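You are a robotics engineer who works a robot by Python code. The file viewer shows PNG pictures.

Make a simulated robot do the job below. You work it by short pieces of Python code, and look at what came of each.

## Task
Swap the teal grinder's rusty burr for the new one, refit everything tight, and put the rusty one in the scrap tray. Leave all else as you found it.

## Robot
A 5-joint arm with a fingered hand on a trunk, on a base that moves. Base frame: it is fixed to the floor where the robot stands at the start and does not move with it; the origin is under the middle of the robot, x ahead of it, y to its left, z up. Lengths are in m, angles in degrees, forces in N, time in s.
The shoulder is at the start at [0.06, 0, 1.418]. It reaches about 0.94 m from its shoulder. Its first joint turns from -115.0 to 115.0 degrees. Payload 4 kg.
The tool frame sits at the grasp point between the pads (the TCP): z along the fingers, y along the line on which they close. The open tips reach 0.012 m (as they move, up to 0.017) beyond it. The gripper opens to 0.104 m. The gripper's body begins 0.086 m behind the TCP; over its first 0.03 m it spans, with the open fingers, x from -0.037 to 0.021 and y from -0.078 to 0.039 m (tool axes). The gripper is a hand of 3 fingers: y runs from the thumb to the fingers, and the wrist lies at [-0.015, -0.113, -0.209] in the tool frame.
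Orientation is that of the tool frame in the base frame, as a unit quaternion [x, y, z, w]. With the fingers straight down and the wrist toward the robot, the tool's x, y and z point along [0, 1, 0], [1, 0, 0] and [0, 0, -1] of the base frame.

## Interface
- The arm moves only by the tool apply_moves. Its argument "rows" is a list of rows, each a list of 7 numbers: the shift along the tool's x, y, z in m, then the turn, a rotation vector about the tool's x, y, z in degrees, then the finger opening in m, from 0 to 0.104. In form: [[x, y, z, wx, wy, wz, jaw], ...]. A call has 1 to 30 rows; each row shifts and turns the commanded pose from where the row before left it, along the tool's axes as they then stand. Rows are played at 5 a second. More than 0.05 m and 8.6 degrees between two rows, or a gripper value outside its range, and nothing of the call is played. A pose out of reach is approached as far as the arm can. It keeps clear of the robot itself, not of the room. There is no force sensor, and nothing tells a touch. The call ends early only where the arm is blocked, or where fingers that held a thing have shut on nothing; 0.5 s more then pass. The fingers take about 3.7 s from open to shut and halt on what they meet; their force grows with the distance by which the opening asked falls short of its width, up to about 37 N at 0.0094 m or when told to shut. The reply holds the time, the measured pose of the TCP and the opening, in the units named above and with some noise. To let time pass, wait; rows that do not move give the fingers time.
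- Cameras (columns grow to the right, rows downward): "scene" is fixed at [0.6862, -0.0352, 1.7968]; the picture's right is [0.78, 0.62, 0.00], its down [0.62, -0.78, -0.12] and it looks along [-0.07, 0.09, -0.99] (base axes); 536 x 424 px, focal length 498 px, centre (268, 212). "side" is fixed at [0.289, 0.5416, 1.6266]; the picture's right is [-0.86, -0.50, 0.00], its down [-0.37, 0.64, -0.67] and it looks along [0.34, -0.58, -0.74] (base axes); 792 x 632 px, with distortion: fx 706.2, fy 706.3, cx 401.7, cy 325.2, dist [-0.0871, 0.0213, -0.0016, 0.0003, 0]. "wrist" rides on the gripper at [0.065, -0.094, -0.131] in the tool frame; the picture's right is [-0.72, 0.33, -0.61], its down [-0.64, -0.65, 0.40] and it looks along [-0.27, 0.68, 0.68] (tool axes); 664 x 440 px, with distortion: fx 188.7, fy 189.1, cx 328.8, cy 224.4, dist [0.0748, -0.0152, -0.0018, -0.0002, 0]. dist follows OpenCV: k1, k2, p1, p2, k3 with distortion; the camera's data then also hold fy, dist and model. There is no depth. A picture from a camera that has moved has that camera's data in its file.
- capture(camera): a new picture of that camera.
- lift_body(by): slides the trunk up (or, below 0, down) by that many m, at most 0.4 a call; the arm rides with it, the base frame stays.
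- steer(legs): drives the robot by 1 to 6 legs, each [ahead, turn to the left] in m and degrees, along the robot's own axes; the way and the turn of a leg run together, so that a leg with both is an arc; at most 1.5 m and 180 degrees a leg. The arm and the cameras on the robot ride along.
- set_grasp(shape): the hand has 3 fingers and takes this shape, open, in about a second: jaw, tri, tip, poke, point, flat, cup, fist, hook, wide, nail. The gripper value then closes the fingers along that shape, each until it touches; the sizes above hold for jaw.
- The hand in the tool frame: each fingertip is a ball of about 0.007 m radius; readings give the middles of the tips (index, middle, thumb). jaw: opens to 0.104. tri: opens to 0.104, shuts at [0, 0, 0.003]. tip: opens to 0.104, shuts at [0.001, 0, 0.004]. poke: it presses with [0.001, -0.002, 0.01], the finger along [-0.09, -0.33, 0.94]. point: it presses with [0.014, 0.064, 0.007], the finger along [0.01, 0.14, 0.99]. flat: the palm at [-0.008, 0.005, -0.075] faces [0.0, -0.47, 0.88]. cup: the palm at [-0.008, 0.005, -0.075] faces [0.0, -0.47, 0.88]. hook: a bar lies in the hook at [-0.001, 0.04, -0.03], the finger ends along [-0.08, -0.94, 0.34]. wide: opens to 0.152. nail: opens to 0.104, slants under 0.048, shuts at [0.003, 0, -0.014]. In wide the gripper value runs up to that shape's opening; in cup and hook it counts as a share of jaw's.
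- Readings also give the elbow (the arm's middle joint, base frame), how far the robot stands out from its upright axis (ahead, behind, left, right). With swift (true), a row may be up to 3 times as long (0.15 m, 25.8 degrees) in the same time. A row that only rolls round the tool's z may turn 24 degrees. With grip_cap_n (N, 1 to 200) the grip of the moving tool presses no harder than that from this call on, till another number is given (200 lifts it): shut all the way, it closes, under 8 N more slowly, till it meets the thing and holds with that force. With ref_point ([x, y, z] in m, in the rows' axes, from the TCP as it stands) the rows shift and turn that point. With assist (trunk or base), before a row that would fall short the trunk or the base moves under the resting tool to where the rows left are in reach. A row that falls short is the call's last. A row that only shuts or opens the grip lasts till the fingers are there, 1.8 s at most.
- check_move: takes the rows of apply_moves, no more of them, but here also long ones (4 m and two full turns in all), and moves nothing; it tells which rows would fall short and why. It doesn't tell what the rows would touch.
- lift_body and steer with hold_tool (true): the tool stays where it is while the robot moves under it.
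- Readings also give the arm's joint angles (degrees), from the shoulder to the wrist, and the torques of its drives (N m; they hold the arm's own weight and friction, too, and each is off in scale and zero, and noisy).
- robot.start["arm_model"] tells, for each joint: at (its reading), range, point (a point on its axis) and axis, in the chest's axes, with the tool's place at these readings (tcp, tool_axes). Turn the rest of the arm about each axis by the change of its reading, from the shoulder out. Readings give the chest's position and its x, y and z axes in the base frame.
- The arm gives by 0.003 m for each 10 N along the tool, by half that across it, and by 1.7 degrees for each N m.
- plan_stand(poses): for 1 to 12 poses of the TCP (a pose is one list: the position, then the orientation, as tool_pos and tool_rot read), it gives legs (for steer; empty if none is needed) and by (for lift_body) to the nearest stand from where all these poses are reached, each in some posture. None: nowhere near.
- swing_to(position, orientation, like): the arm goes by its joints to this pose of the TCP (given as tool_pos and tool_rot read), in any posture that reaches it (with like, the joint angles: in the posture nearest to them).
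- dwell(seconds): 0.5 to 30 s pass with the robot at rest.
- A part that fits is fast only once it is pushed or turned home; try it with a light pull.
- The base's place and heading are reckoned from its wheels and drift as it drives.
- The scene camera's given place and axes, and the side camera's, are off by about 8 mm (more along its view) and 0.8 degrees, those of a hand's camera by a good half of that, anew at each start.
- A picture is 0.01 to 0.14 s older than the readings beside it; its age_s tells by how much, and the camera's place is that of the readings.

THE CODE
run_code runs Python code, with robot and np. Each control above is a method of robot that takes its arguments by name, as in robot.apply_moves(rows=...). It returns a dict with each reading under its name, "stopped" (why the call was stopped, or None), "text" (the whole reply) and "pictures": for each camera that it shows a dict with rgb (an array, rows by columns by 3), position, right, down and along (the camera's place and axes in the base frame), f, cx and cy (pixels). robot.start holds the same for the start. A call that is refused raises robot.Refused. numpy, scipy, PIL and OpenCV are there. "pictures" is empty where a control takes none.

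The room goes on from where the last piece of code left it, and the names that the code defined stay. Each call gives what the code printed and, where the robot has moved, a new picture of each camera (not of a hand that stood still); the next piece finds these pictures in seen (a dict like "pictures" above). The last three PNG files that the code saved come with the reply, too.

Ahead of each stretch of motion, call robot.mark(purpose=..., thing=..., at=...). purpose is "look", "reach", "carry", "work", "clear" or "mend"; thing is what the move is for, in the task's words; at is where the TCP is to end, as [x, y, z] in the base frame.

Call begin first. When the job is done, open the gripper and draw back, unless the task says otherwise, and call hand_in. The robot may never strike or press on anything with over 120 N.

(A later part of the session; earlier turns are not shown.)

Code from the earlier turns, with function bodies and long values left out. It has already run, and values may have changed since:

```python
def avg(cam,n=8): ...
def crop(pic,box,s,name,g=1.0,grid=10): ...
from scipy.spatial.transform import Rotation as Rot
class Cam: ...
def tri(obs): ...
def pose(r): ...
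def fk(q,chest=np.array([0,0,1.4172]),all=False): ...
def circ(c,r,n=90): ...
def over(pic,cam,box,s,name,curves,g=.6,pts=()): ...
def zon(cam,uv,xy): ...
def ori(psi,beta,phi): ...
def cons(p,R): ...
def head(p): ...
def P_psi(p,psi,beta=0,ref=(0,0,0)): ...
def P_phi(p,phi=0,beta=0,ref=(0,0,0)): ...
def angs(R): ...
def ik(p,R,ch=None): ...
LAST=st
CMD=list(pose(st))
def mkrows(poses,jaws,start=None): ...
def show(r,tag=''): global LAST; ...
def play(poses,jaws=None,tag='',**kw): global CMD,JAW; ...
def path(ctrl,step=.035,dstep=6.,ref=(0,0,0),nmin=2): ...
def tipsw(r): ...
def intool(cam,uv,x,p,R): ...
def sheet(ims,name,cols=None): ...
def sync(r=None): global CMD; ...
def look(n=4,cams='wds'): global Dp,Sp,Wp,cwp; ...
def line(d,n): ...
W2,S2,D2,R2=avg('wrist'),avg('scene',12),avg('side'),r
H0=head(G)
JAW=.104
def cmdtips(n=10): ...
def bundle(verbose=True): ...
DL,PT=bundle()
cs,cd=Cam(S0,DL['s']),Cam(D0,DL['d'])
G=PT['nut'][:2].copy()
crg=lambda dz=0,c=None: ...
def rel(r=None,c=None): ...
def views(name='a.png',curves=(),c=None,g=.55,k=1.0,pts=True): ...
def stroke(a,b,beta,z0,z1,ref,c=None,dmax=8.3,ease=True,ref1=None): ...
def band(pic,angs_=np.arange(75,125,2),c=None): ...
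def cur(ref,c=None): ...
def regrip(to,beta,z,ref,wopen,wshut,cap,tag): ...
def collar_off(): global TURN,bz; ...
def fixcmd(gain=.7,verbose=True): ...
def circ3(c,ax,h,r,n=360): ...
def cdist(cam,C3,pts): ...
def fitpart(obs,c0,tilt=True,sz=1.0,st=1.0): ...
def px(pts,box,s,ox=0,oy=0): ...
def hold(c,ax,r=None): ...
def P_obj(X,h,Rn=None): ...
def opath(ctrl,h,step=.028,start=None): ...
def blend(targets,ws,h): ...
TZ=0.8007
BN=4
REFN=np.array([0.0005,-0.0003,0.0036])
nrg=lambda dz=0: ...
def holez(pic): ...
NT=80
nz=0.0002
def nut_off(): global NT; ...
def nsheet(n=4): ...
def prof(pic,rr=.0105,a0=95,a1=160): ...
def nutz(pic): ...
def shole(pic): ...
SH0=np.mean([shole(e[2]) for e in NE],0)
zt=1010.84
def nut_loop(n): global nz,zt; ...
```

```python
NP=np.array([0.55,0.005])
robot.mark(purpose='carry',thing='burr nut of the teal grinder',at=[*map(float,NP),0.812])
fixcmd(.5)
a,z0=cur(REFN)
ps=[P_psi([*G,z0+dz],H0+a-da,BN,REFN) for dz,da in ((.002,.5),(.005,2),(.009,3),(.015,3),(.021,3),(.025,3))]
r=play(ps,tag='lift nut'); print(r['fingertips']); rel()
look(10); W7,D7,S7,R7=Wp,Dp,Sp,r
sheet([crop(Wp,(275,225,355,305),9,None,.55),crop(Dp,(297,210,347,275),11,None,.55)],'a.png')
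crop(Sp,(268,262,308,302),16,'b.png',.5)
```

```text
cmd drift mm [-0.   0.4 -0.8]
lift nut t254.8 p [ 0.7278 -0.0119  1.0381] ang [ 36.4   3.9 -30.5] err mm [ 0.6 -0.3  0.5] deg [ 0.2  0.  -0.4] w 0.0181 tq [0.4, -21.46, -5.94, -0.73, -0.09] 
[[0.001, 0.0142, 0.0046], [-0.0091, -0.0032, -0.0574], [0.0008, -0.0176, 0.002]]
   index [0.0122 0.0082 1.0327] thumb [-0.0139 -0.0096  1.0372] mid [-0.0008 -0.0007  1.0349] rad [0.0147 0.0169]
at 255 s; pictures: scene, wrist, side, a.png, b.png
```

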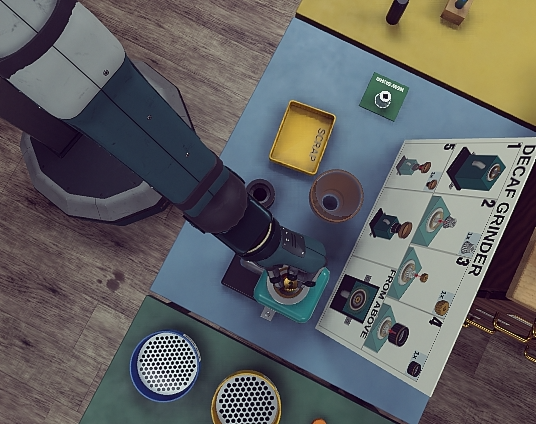

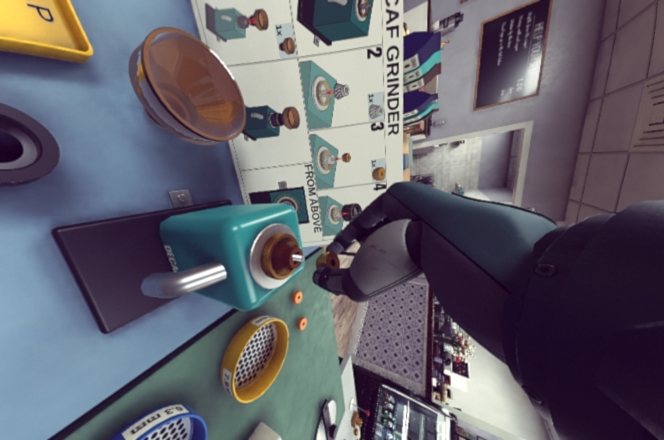

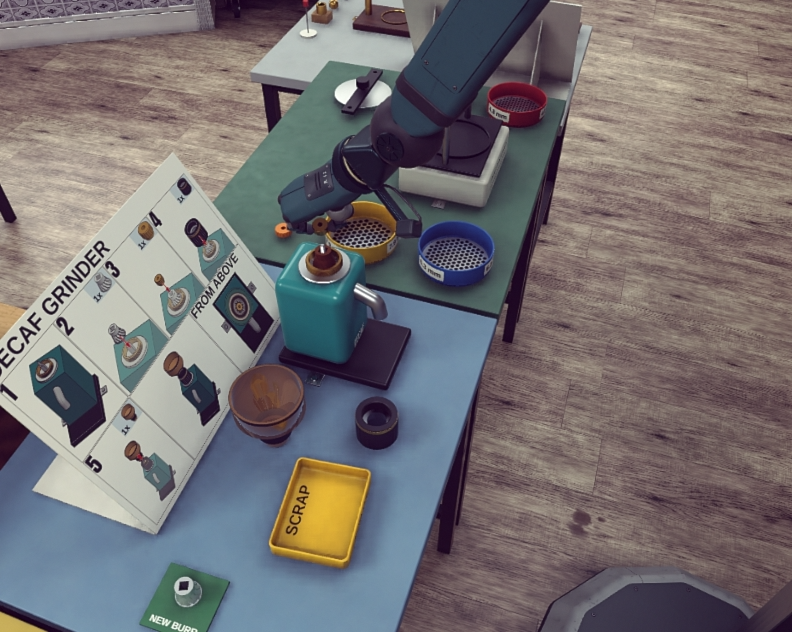

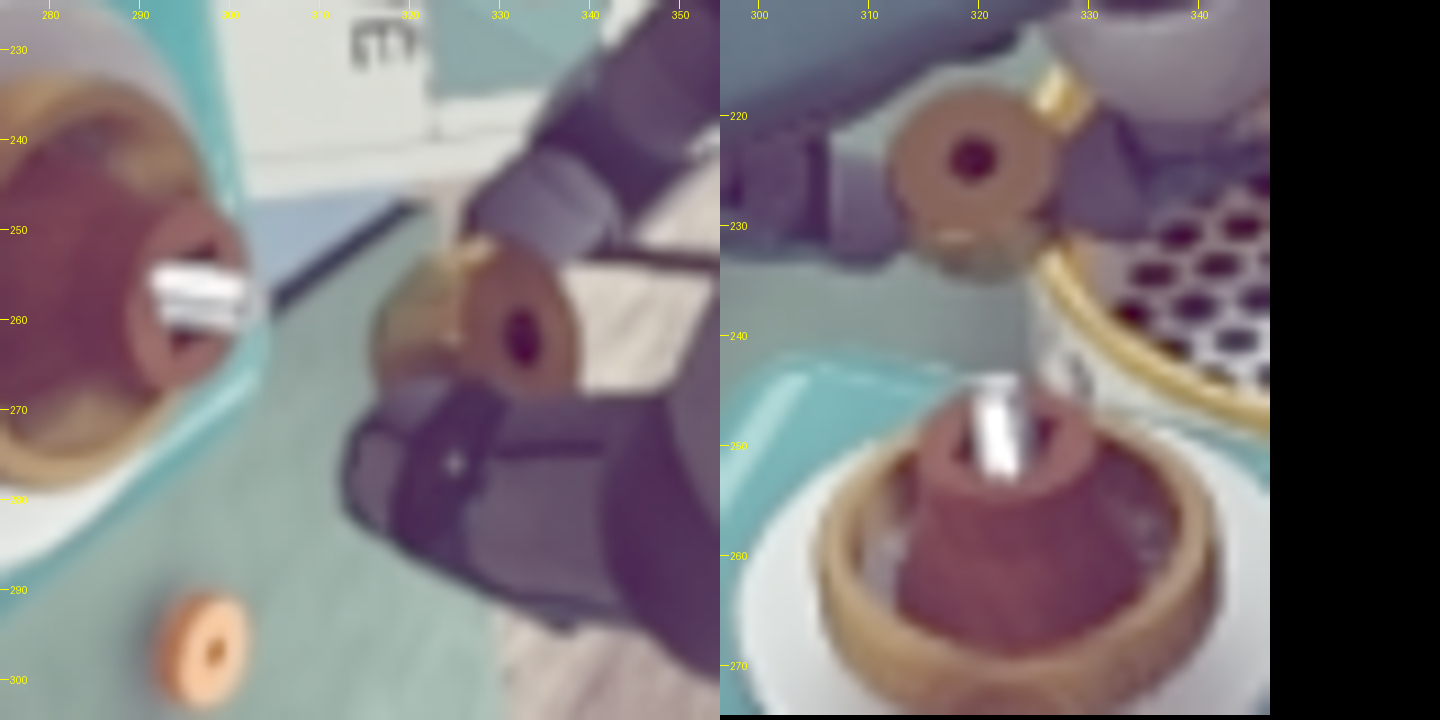

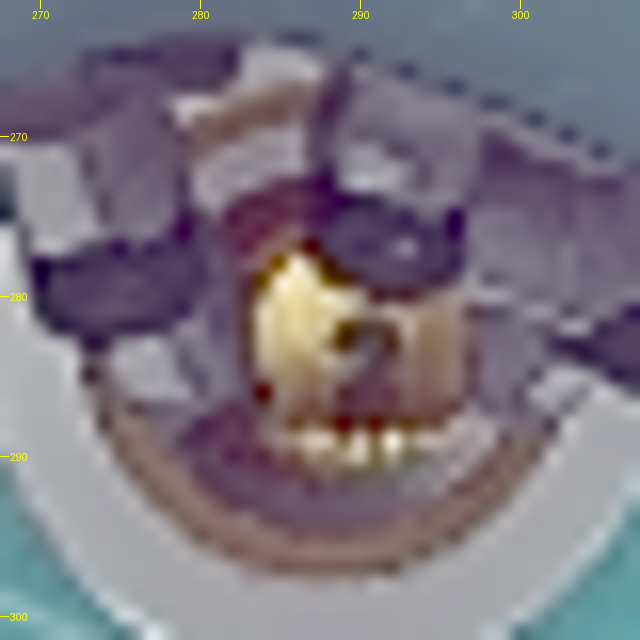

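```python
NH=.0127
obs=[(cwp,0,.0105,px([(497,237),(560,285),(582,350),(460,310),(468,262)],(275,225),9)),
     (cwp,-NH,.0105,px([(370,335),(385,290),(420,260)],(275,225),9)),
     (cd,0,.0105,px([(975,85),(890,165),(915,110),(1040,110),(960,236),(905,215)],(297,210),11,720)),
     (cd,-NH,.0105,px([(985,283),(930,265)],(297,210),11,720))]
print(tri([(cwp,np.array(px([(523,338)],(275,225),9)[0])),(cd,np.array(px([(973,159)],(297,210),11,720)[0]))]))
c,ax,e=fitpart(obs,[*G,1.038]); print(c,ax,e)
HN=hold(c,ax); an=angs(P_obj([*G,1.04],HN)[1]); print(HN,an)
b_,f_=np.clip(an[1],0,8),np.clip(an[2]+2,-12,0)
ps=path([[0.66,-0.005,1.06,b_,-18],[NP[0]+.005,NP[1],1.02,b_,f_],[*NP,TZ+NH+.010,b_,f_]],step=.032,dstep=7,ref=HN['c'])
for q in ps: print(q[0],np.round(angs(q[1]),1))
print(robot.check_move(rows=mkrows(ps,JAW))['text'])
```

```text
(array([ 0.7273, -0.0114,  1.0403]), [array([0.2, 0.1]), array([-0. ,  0.1])])
[ 0.7268 -0.0109  1.0407] [-0.0509  0.3514  0.9349] 0.36
{'c': array([-0.0001, -0.0005, -0.0029]), 'a': array([-0.2097,  0.1035, -0.9723])} [ 12.4455  -5.938  -12.1694]
[ 0.7177 -0.0108  1.0402] [ 35.    3.4 -28.9]
[ 0.6981 -0.009   1.0444] [ 31.2   2.4 -25.4]
[ 0.6711 -0.0065  1.0471] [ 26.3   1.2 -21.2]
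[ 0.641  -0.0036  1.0456] [ 21.5   0.4 -17.2]
[ 0.6114 -0.0007  1.0383] [ 18.1   0.  -14.3]
[0.5876 0.0016 1.0202] [ 16.1  -0.  -12.6]
[0.5737 0.0029 0.9931] [ 14.9  -0.  -11.6]
[0.5651 0.0036 0.9637] [ 14.2  -0.  -11. ]
[0.5594 0.0041 0.9337] [ 13.8  -0.  -10.6]
[0.5555 0.0044 0.9033] [ 13.5  -0.  -10.4]
[0.5529 0.0046 0.8729] [ 13.3  -0.  -10.2]
[0.5514 0.0047 0.8467] [ 13.2  -0.  -10.2]
[0.5508 0.0047 0.8292] [ 13.2  -0.  -10.2]
[0.5505 0.0047 0.8205] [ 13.2  -0.  -10.2]
every row is in reach
fingertips at the last pose, as now bent (base frame): [[0.564, 0.01, 0.816], [0.547, 0.007, 0.879], [0.534, 0.004, 0.818]]
at 255 s; pictures: scene, wrist, side
```

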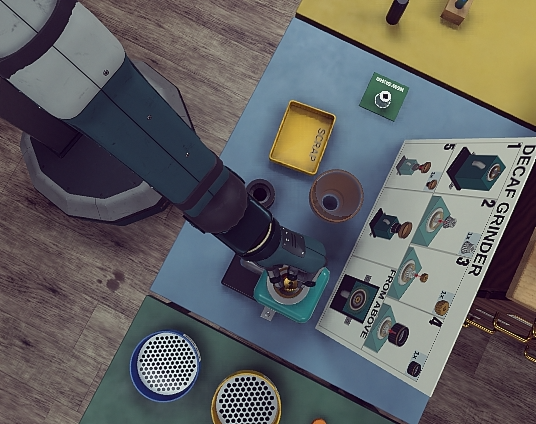

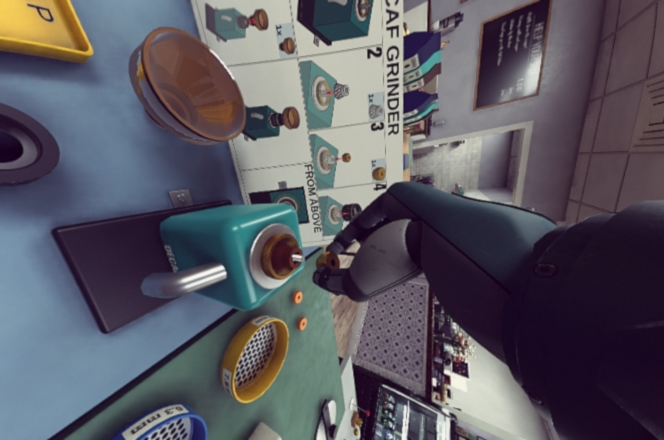

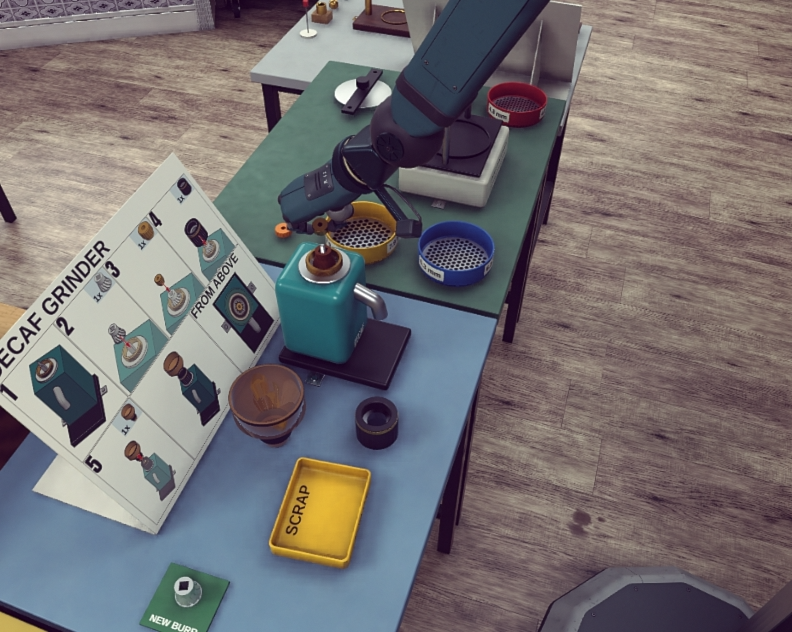

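```python
b_,f_=-4,-10
ps=path([[0.66,-0.005,1.055,0,-18],[NP[0]+.005,NP[1],1.015,b_,f_],[*NP,TZ+NH+.008,b_,f_]],step=.032,dstep=7,ref=HN['c'])
r=play(ps,tag='carry nut'); print(r['fingertips']); fixcmd()
look(12)
p,R=pose(r); c=p+R@HN['c']; ax=R@HN['a']; print(c,ax,tipsw(r))
views(curves=[circ3(c,ax,0,.0105,40),circ3(c,ax,-NH,.0105,40)],c=c,k=.5)
S8,D8=Sp,Dp
sheet([crop(S8,(273,267,303,297),24,None,.5,5),crop(D8,(305,236,341,272),20,None,.6,5)],'b.png')
```

```text
carry nut t258.0 p [0.5495 0.0096 0.8209] ang [11.7 -3.9 -9.5] err mm [-1.2  4.8  2.4] deg [ 0.4  0.2 -0.2] w 0.0181 tq [0.44, -17.91, -2.69, -0.57, -0.09] 
[[0.001, 0.0142, 0.0046], [-0.0091, -0.0032, -0.0574], [0.0008, -0.0176, 0.002]]
   cmd drift mm [-0.1  2.1  0.8]
[0.5488 0.0098 0.8238] [ 0.0436 -0.0375  0.9983] [[0.5636 0.0127 0.8172]
 [0.5424 0.0087 0.8787]
 [0.5324 0.0065 0.8176]]
at 258 s; pictures: scene, wrist, side, a.png, b.png
```

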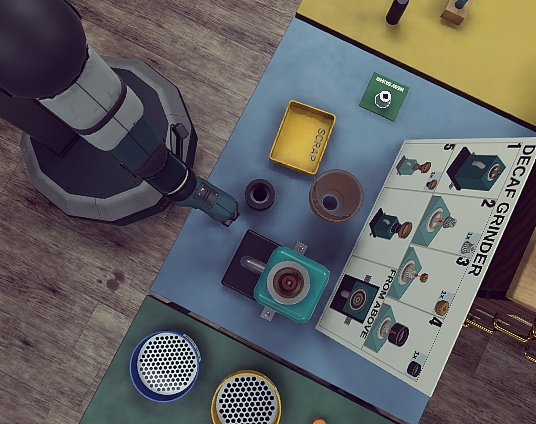

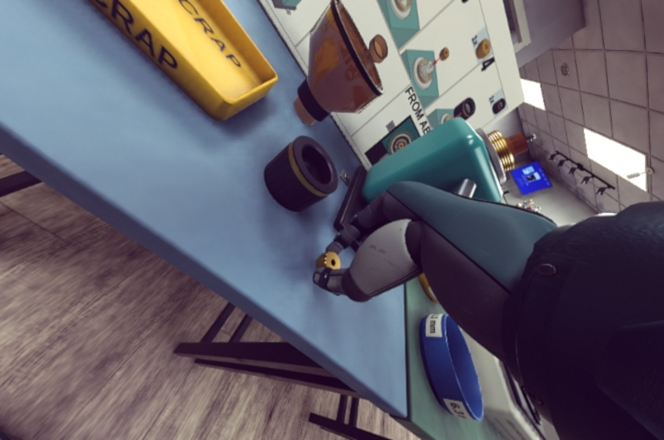

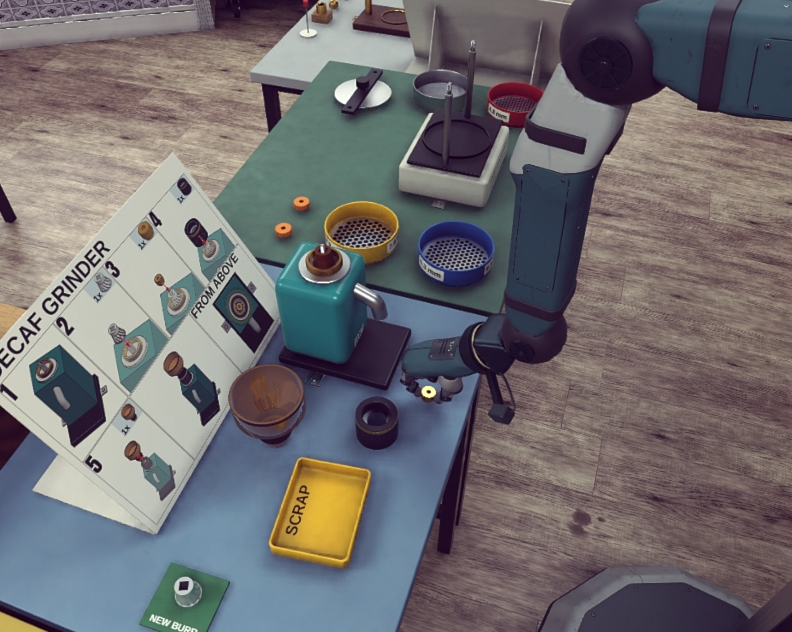

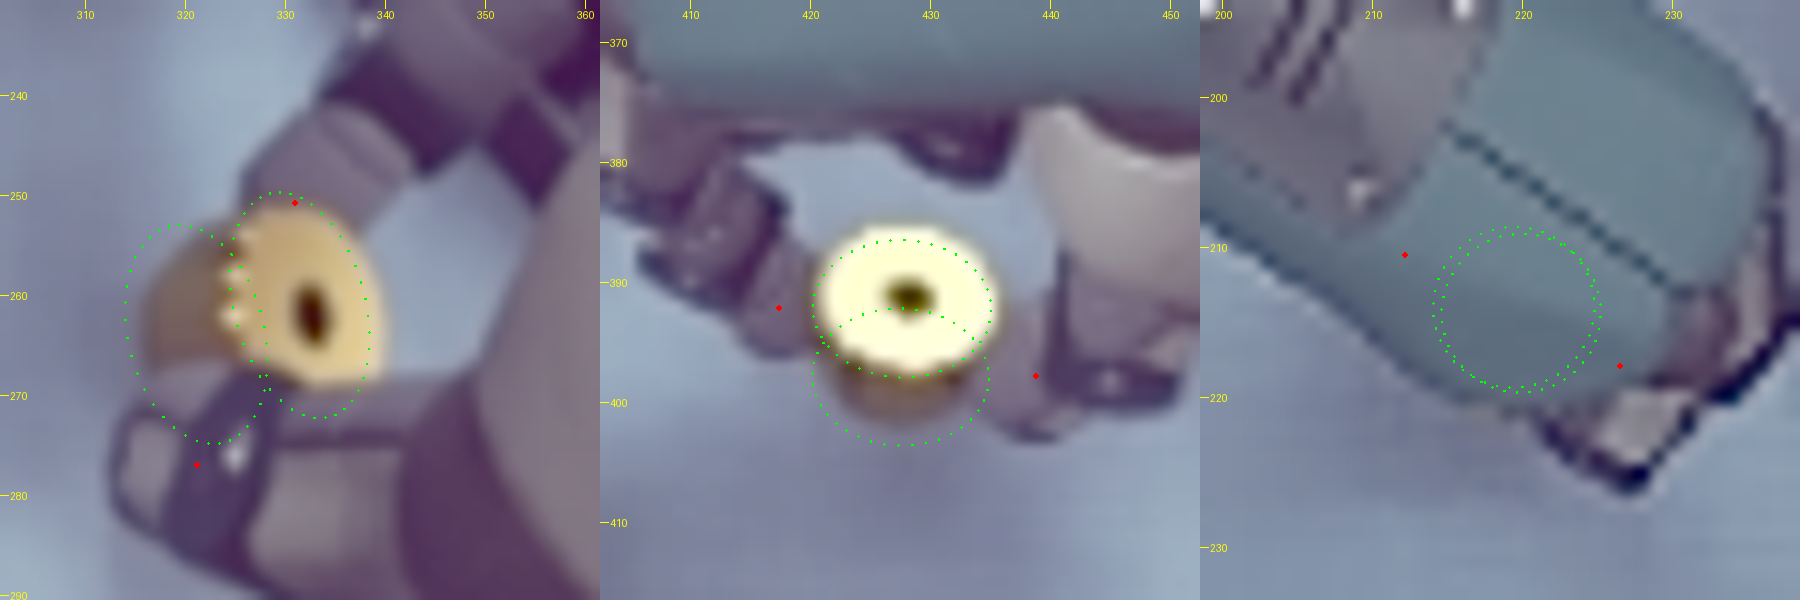

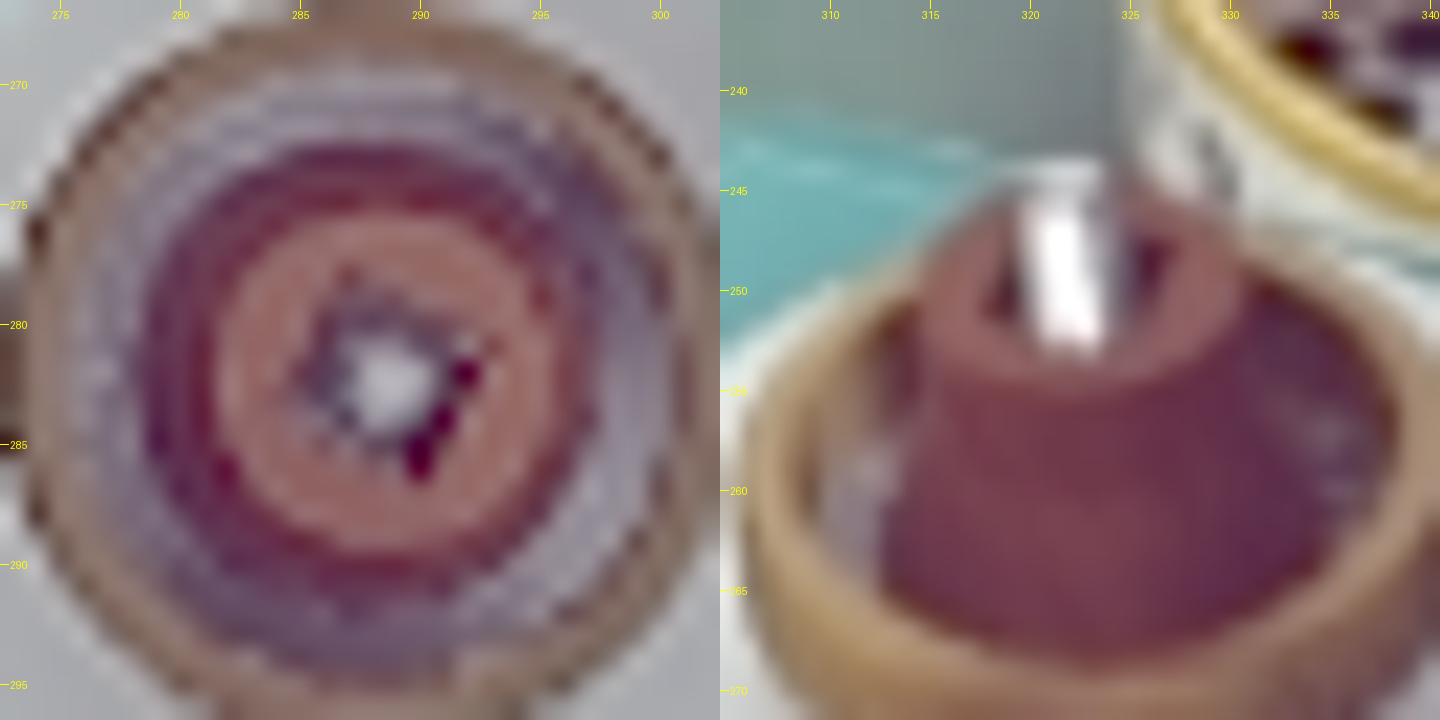

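```python
def fixrot(gain=.8):
    R=pose(LAST)[1]; CMD[1]=Rot.from_rotvec(gain*Rot.from_matrix(R@CMD[1].T).as_rotvec()).as_matrix()@CMD[1]
fixrot()
p0,R0=CMD
r=play([(p0-[0,0,d],R0) for d in (.004,.0075,.0095,.0105)],tag='set nut'); print(tipsw(r))
robot.mark(purpose='clear',thing='burr nut of the teal grinder',at=[*map(float,NP),0.85])
r=play([CMD],.036,'open'); fixcmd()
look(8); WNO,RNO=Wp,r
views(c=tipsw(r)[[0,2]].mean(0),k=.5)
# new burr: bore corners from the close wrist view
cw2=Cam(W2,DL['w']); zb=PT['burr'][2]
K=np.array([cw2.atz(u,zb) for u in px([(397,315),(466,271),(598,334),(534,379)],(0,55),7)])
K2=np.array([cd.atz(u,zb) for u in px([(496,268),(589,260),(580,349),(487,357)],(130,555),10)])
for k in (K,K2):
    e=np.roll(k,-1,0)-k; print(k.mean(0),np.linalg.norm(e,axis=1),np.degrees(np.arctan2(e[:,1],e[:,0]))%90)
k=np.array([cs.atz(u,.9975) for u in px([(340,262),(495,345),(425,488),(285,405)],(273,267),24)]);e=np.roll(k,-1,0)-k; print(k.mean(0),np.linalg.norm(e,axis=1),np.degrees(np.arctan2(e[:,1],e[:,0]))%90)
e=PT['pl1']-PT['pl2']; print('body yaw',np.degrees(np.arctan2(e[1],e[0]))%90,'headings',head(PT['burr']),H0)
B=PT['burr'][:2]
BR=[(0,.0113),(-.007,.0108),(-.0255,.0163)]
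sheet([over(W2,cw2,(35,75,125,150),9,None,[circ([*B,zb+h],r_) for h,r_ in BR],g=.8),over(D8,cd,(300,232,346,280),14,None,[circ([*G,.9972+h],r_,50) for h,r_ in BR]+[circ([*G,1.006],.003,20)],g=.6)],'b.png')
```

```text
set nut t258.9 p [0.5512 0.0078 0.814 ] ang [11.7 -3.8 -9.6] err mm [0.6 1.6 5.5] deg [0.  0.1 0. ] w 0.0182 tq [0.58, -14.14, -2.43, 0.27, -0.14] 
[[0.5653 0.011  0.8103]
 [0.5441 0.007  0.8718]
 [0.5345 0.0047 0.8104]]
open t260.2 p [0.5532 0.0075 0.8137] ang [11.7 -4.  -9.6] err mm [2.6 1.3 5.2] deg [ 0.  -0.1 -0. ] w 0.0388 tq [1.39, -10.87, 1.8, 1.75, -0.27] 
   cmd drift mm [-0.   0.7 -0.2]
[0.6586 0.4033 0.8289] [0.0102 0.0105 0.0104 0.0105] [33.8186 34.3139 33.8543 33.3776]
[0.6582 0.402  0.8289] [0.0108 0.0107 0.0108 0.0107] [36.3621 34.9386 36.3516 35.3954]
[ 0.7276 -0.0128  0.9975] [0.0116 0.0104 0.0107 0.01  ] [10.4683 11.8949  8.0151 17.0486]
body yaw 11.973731842553889 headings 33.90490892548795 -1.2095391918106617
at 260 s; pictures: scene, wrist, side, a.png, b.png
```

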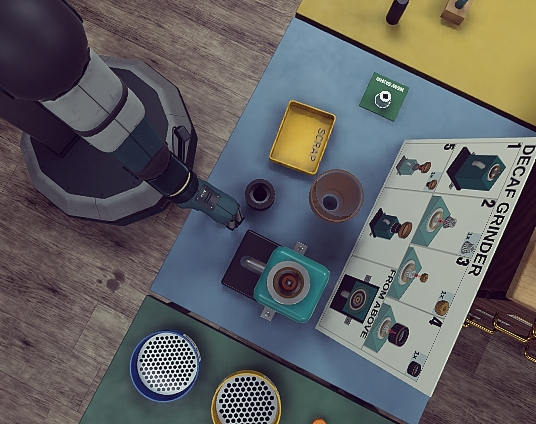

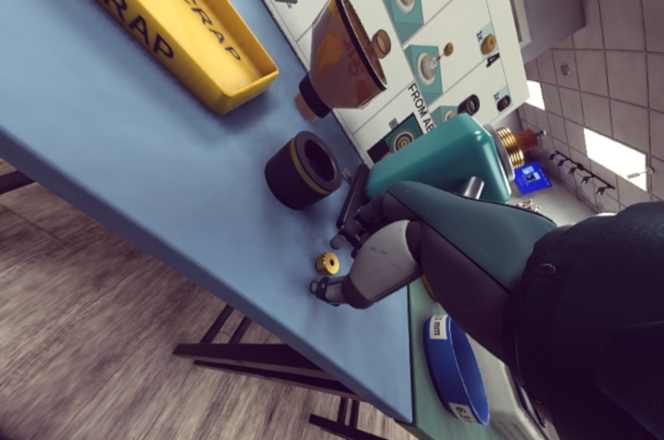

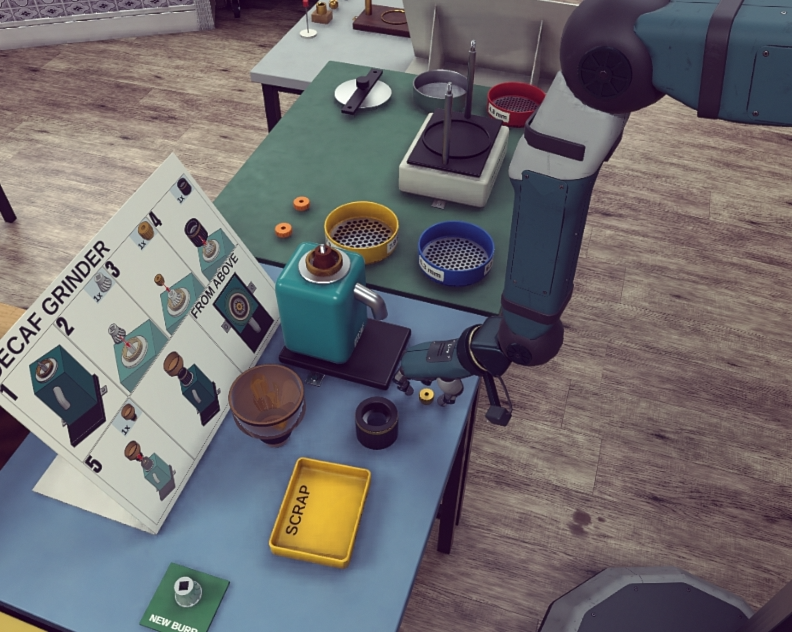

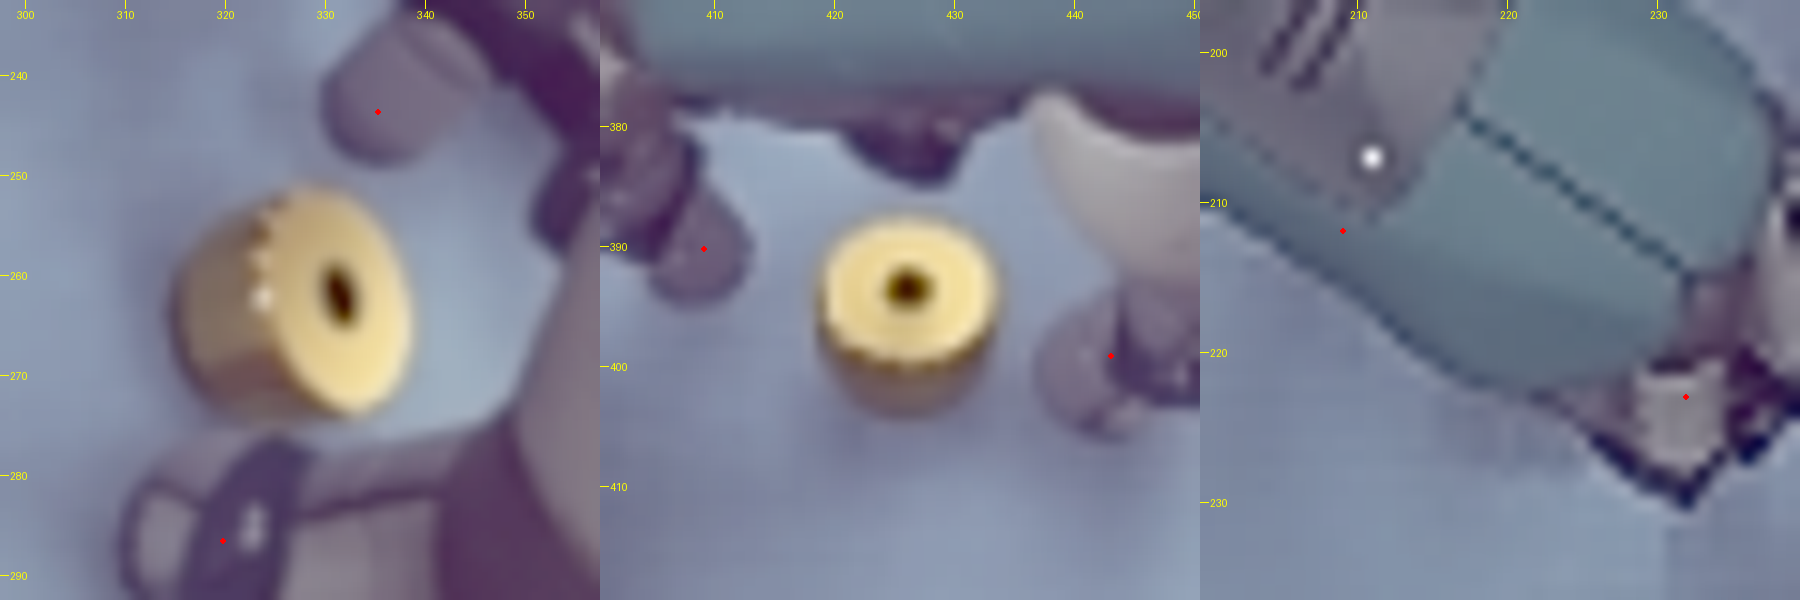

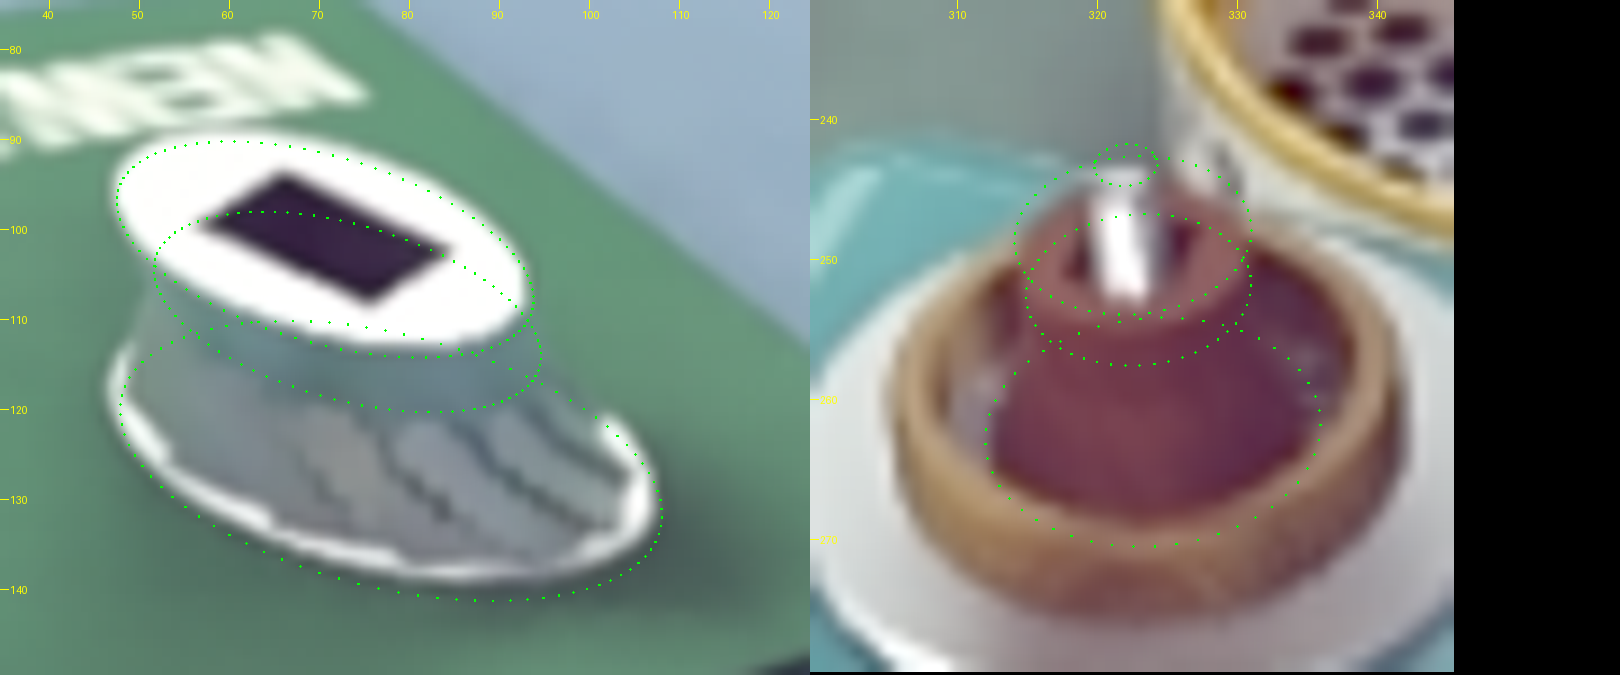

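```python
ZB=0.996; BB=-2
robot.mark(purpose='reach',thing='rusty burr',at=[float(G[0]),float(G[1]),0.994])
c0=CMD[0]
ps=path([[c0[0],c0[1],0.92,-4,-9],[0.60,0.0,1.035,BB,-4],[G[0]-.003,G[1],1.045,BB,0],[*G,1.010,BB,0]],step=.038,ref=REFN)
print(robot.check_move(rows=mkrows(ps,JAW))['text'])
r=play(ps,.036,'hover burr'); print(r['fingertips']); rel(); fixrot(); fixcmd()
look(8)
brg=[circ([*G,ZB],.011,40),circ([*G,.979],.0248)]
views(curves=brg,k=.7)
D9,S9=Dp,Sp
sheet([crop(D9,(350,375,445,455),8,None,.6),crop(S9,(205,170,285,230),10,None,.6)],'b.png')
```

```text
every row is in reach
fingertips at the last pose, as now bent (base frame): [[0.753, -0.015, 1.01], [0.722, -0.022, 1.061], [0.702, -0.014, 1.011]]
hover burr t263.1 p [ 0.7265 -0.0155  1.0124] ang [-2.7 -2.   0.1] err mm [-1.3 -1.9 -1.2] deg [ 0.1 -0.  -0.2] w 0.0393 tq [0.36, -21.59, -5.85, -0.62, -0.15] 
[[0.0, 0.0245, 0.0041], [-0.0079, -0.0038, -0.048], [-0.0003, -0.0256, 0.0034]]
   index [ 0.0235 -0.0036  1.0092] thumb [-0.0266 -0.0015  1.0081] mid [-0.0015 -0.0026  1.0086] rad [0.0238 0.0266]
   cmd drift mm [-0.1 -0.3  0.2]
at 263 s; pictures: scene, wrist, side, a.png, b.png
```

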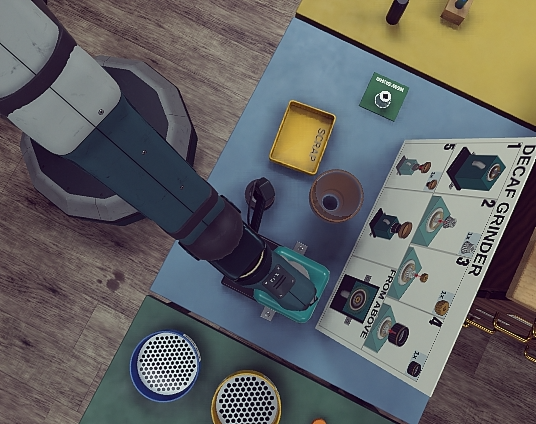

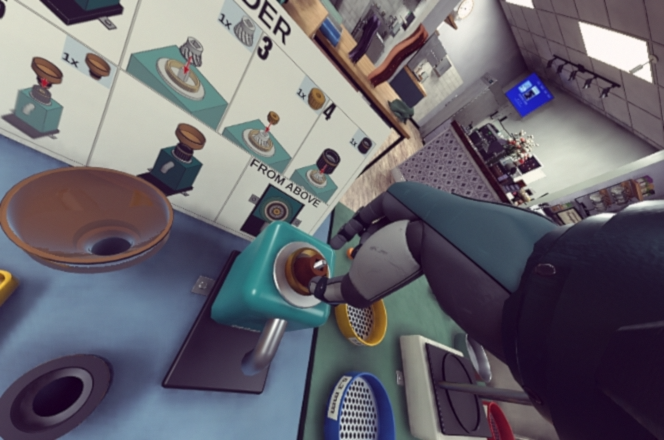

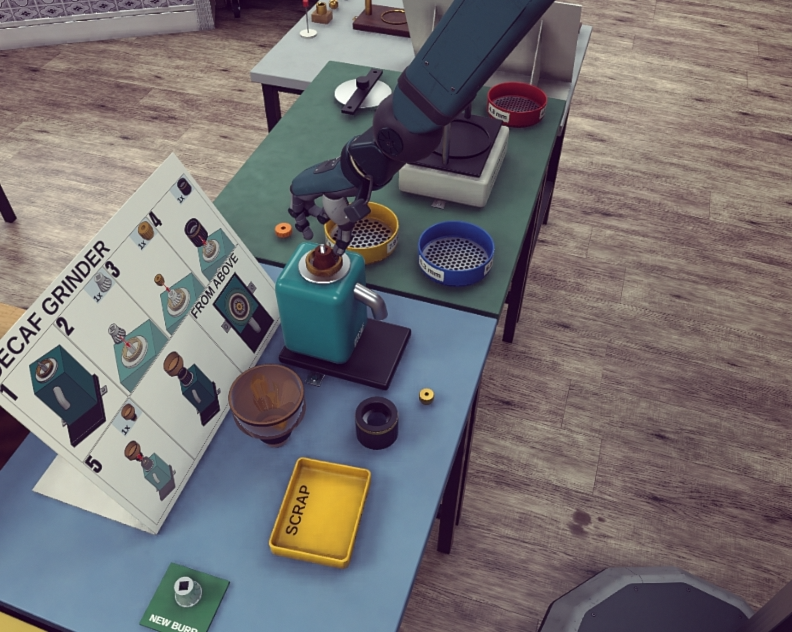

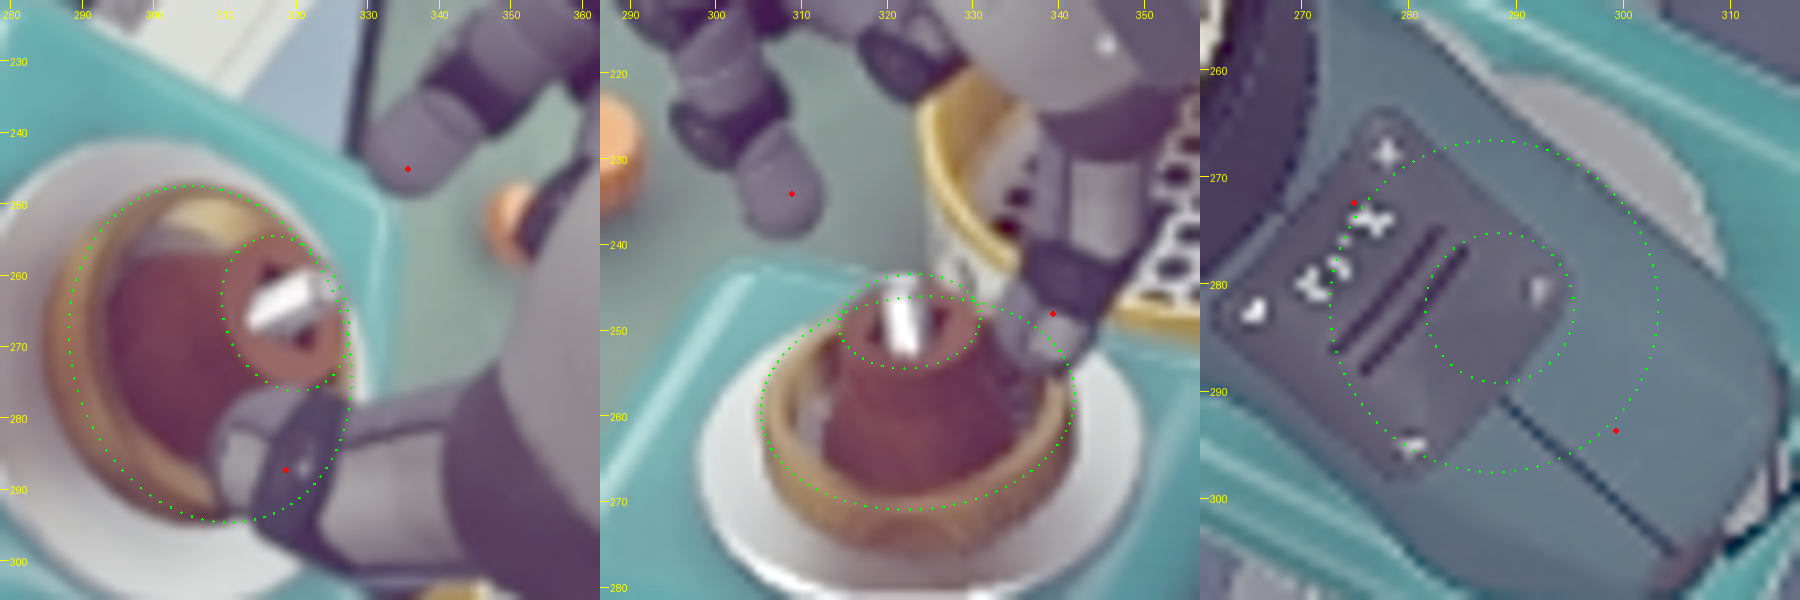

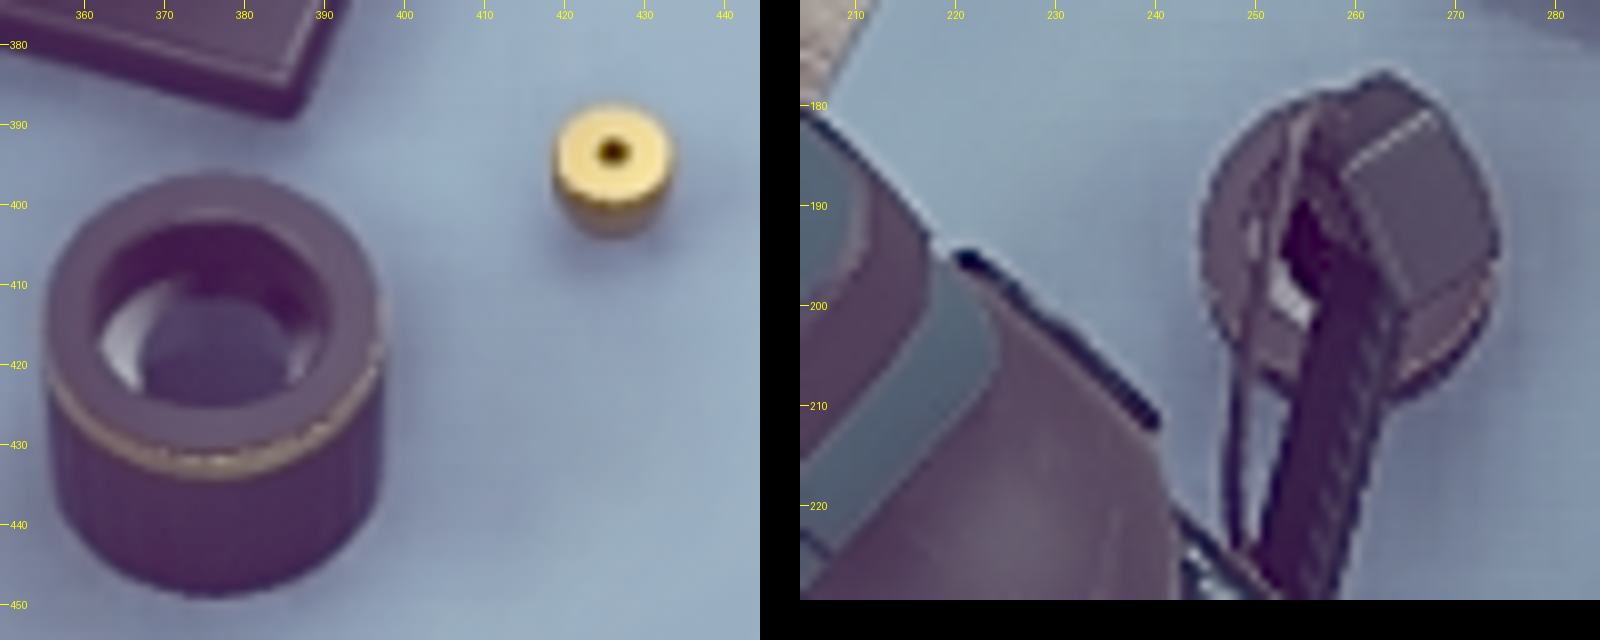

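```python
Gc=G+[0.0004,0.0006]
r=play([P_phi([*Gc,z],0,BB,REFN) for z in (1.003,.996,.9922,.9908)],[.036,.034,.032,.032],'down'); rel()
r=play([CMD],.012,'grip',grip_cap_n=10); print(r['fingertips']); rel()
look(8); WB0,DB0,RB0=Wp,Dp,r; views('b.png',curves=brg,k=.6)
f=np.array(r['fingertips'])
if abs(f[0,0])<.005 and r['width']>.013:
    robot.mark(purpose='carry',thing='rusty burr',at=[0.572,0.23,0.83])
    p0,R0=CMD
    r=play([(p0+[0,0,d],R0) for d in (.002,.006,.012,.019,.026,.033,.040,.046,.049)],tag='lift burr'); print(r['fingertips']); rel()
    look(10); WB1,DB1,RB1=Wp,Dp,r
    sheet([crop(Wp,(260,225,350,310),9,None,.55),crop(Dp,(295,205,350,285),10,None,.55)],'a.png')
```

```text
down t264.3 p [ 0.7277 -0.0129  0.9944] ang [-2.5 -2.1  0. ] err mm [-0.5  0.1 -0. ] deg [ 0.  -0.1 -0.1] w 0.031 tq [0.61, -21.72, -5.75, -0.62, -0.12] 
   index [ 0.0214 -0.0009  0.9919] thumb [-0.023   0.0019  0.9903] mid [-0.0008  0.0005  0.9911] rad [0.0214 0.0231]
grip t265.6 p [ 0.7276 -0.0127  0.9945] ang [-2.5 -2.1  0. ] err mm [-0.6  0.3  0.1] deg [ 0.  -0.1 -0.1] w 0.0201 tq [0.91, -21.79, -6.1, -0.63, -0.12] 
[[0.0002, 0.0144, 0.0043], [-0.0081, -0.0031, -0.0521], [-0.0002, -0.016, 0.0021]]
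   index [ 0.0145 -0.0001  0.9907] thumb [-0.0159  0.0009  0.9918] mid [-0.0007  0.0004  0.9913] rad [0.0145 0.0159]
lift burr t267.8 p [ 0.7285 -0.0124  1.0433] ang [-2.4 -2.  -0. ] err mm [ 0.3  0.6 -0.1] deg [-0. -0. -0.] w 0.0194 tq [0.42, -21.69, -6.67, -0.57, -0.09] 
[[0.0002, 0.0144, 0.0043], [-0.0078, -0.0018, -0.0578], [-0.0002, -0.016, 0.0021]]
   index [0.0154 0.0002 1.0395] thumb [-0.015   0.0011  1.0406] mid [0.0002 0.0007 1.0401] rad [0.0154 0.0151]
at 268 s; pictures: scene, wrist, side, b.png, a.png
```

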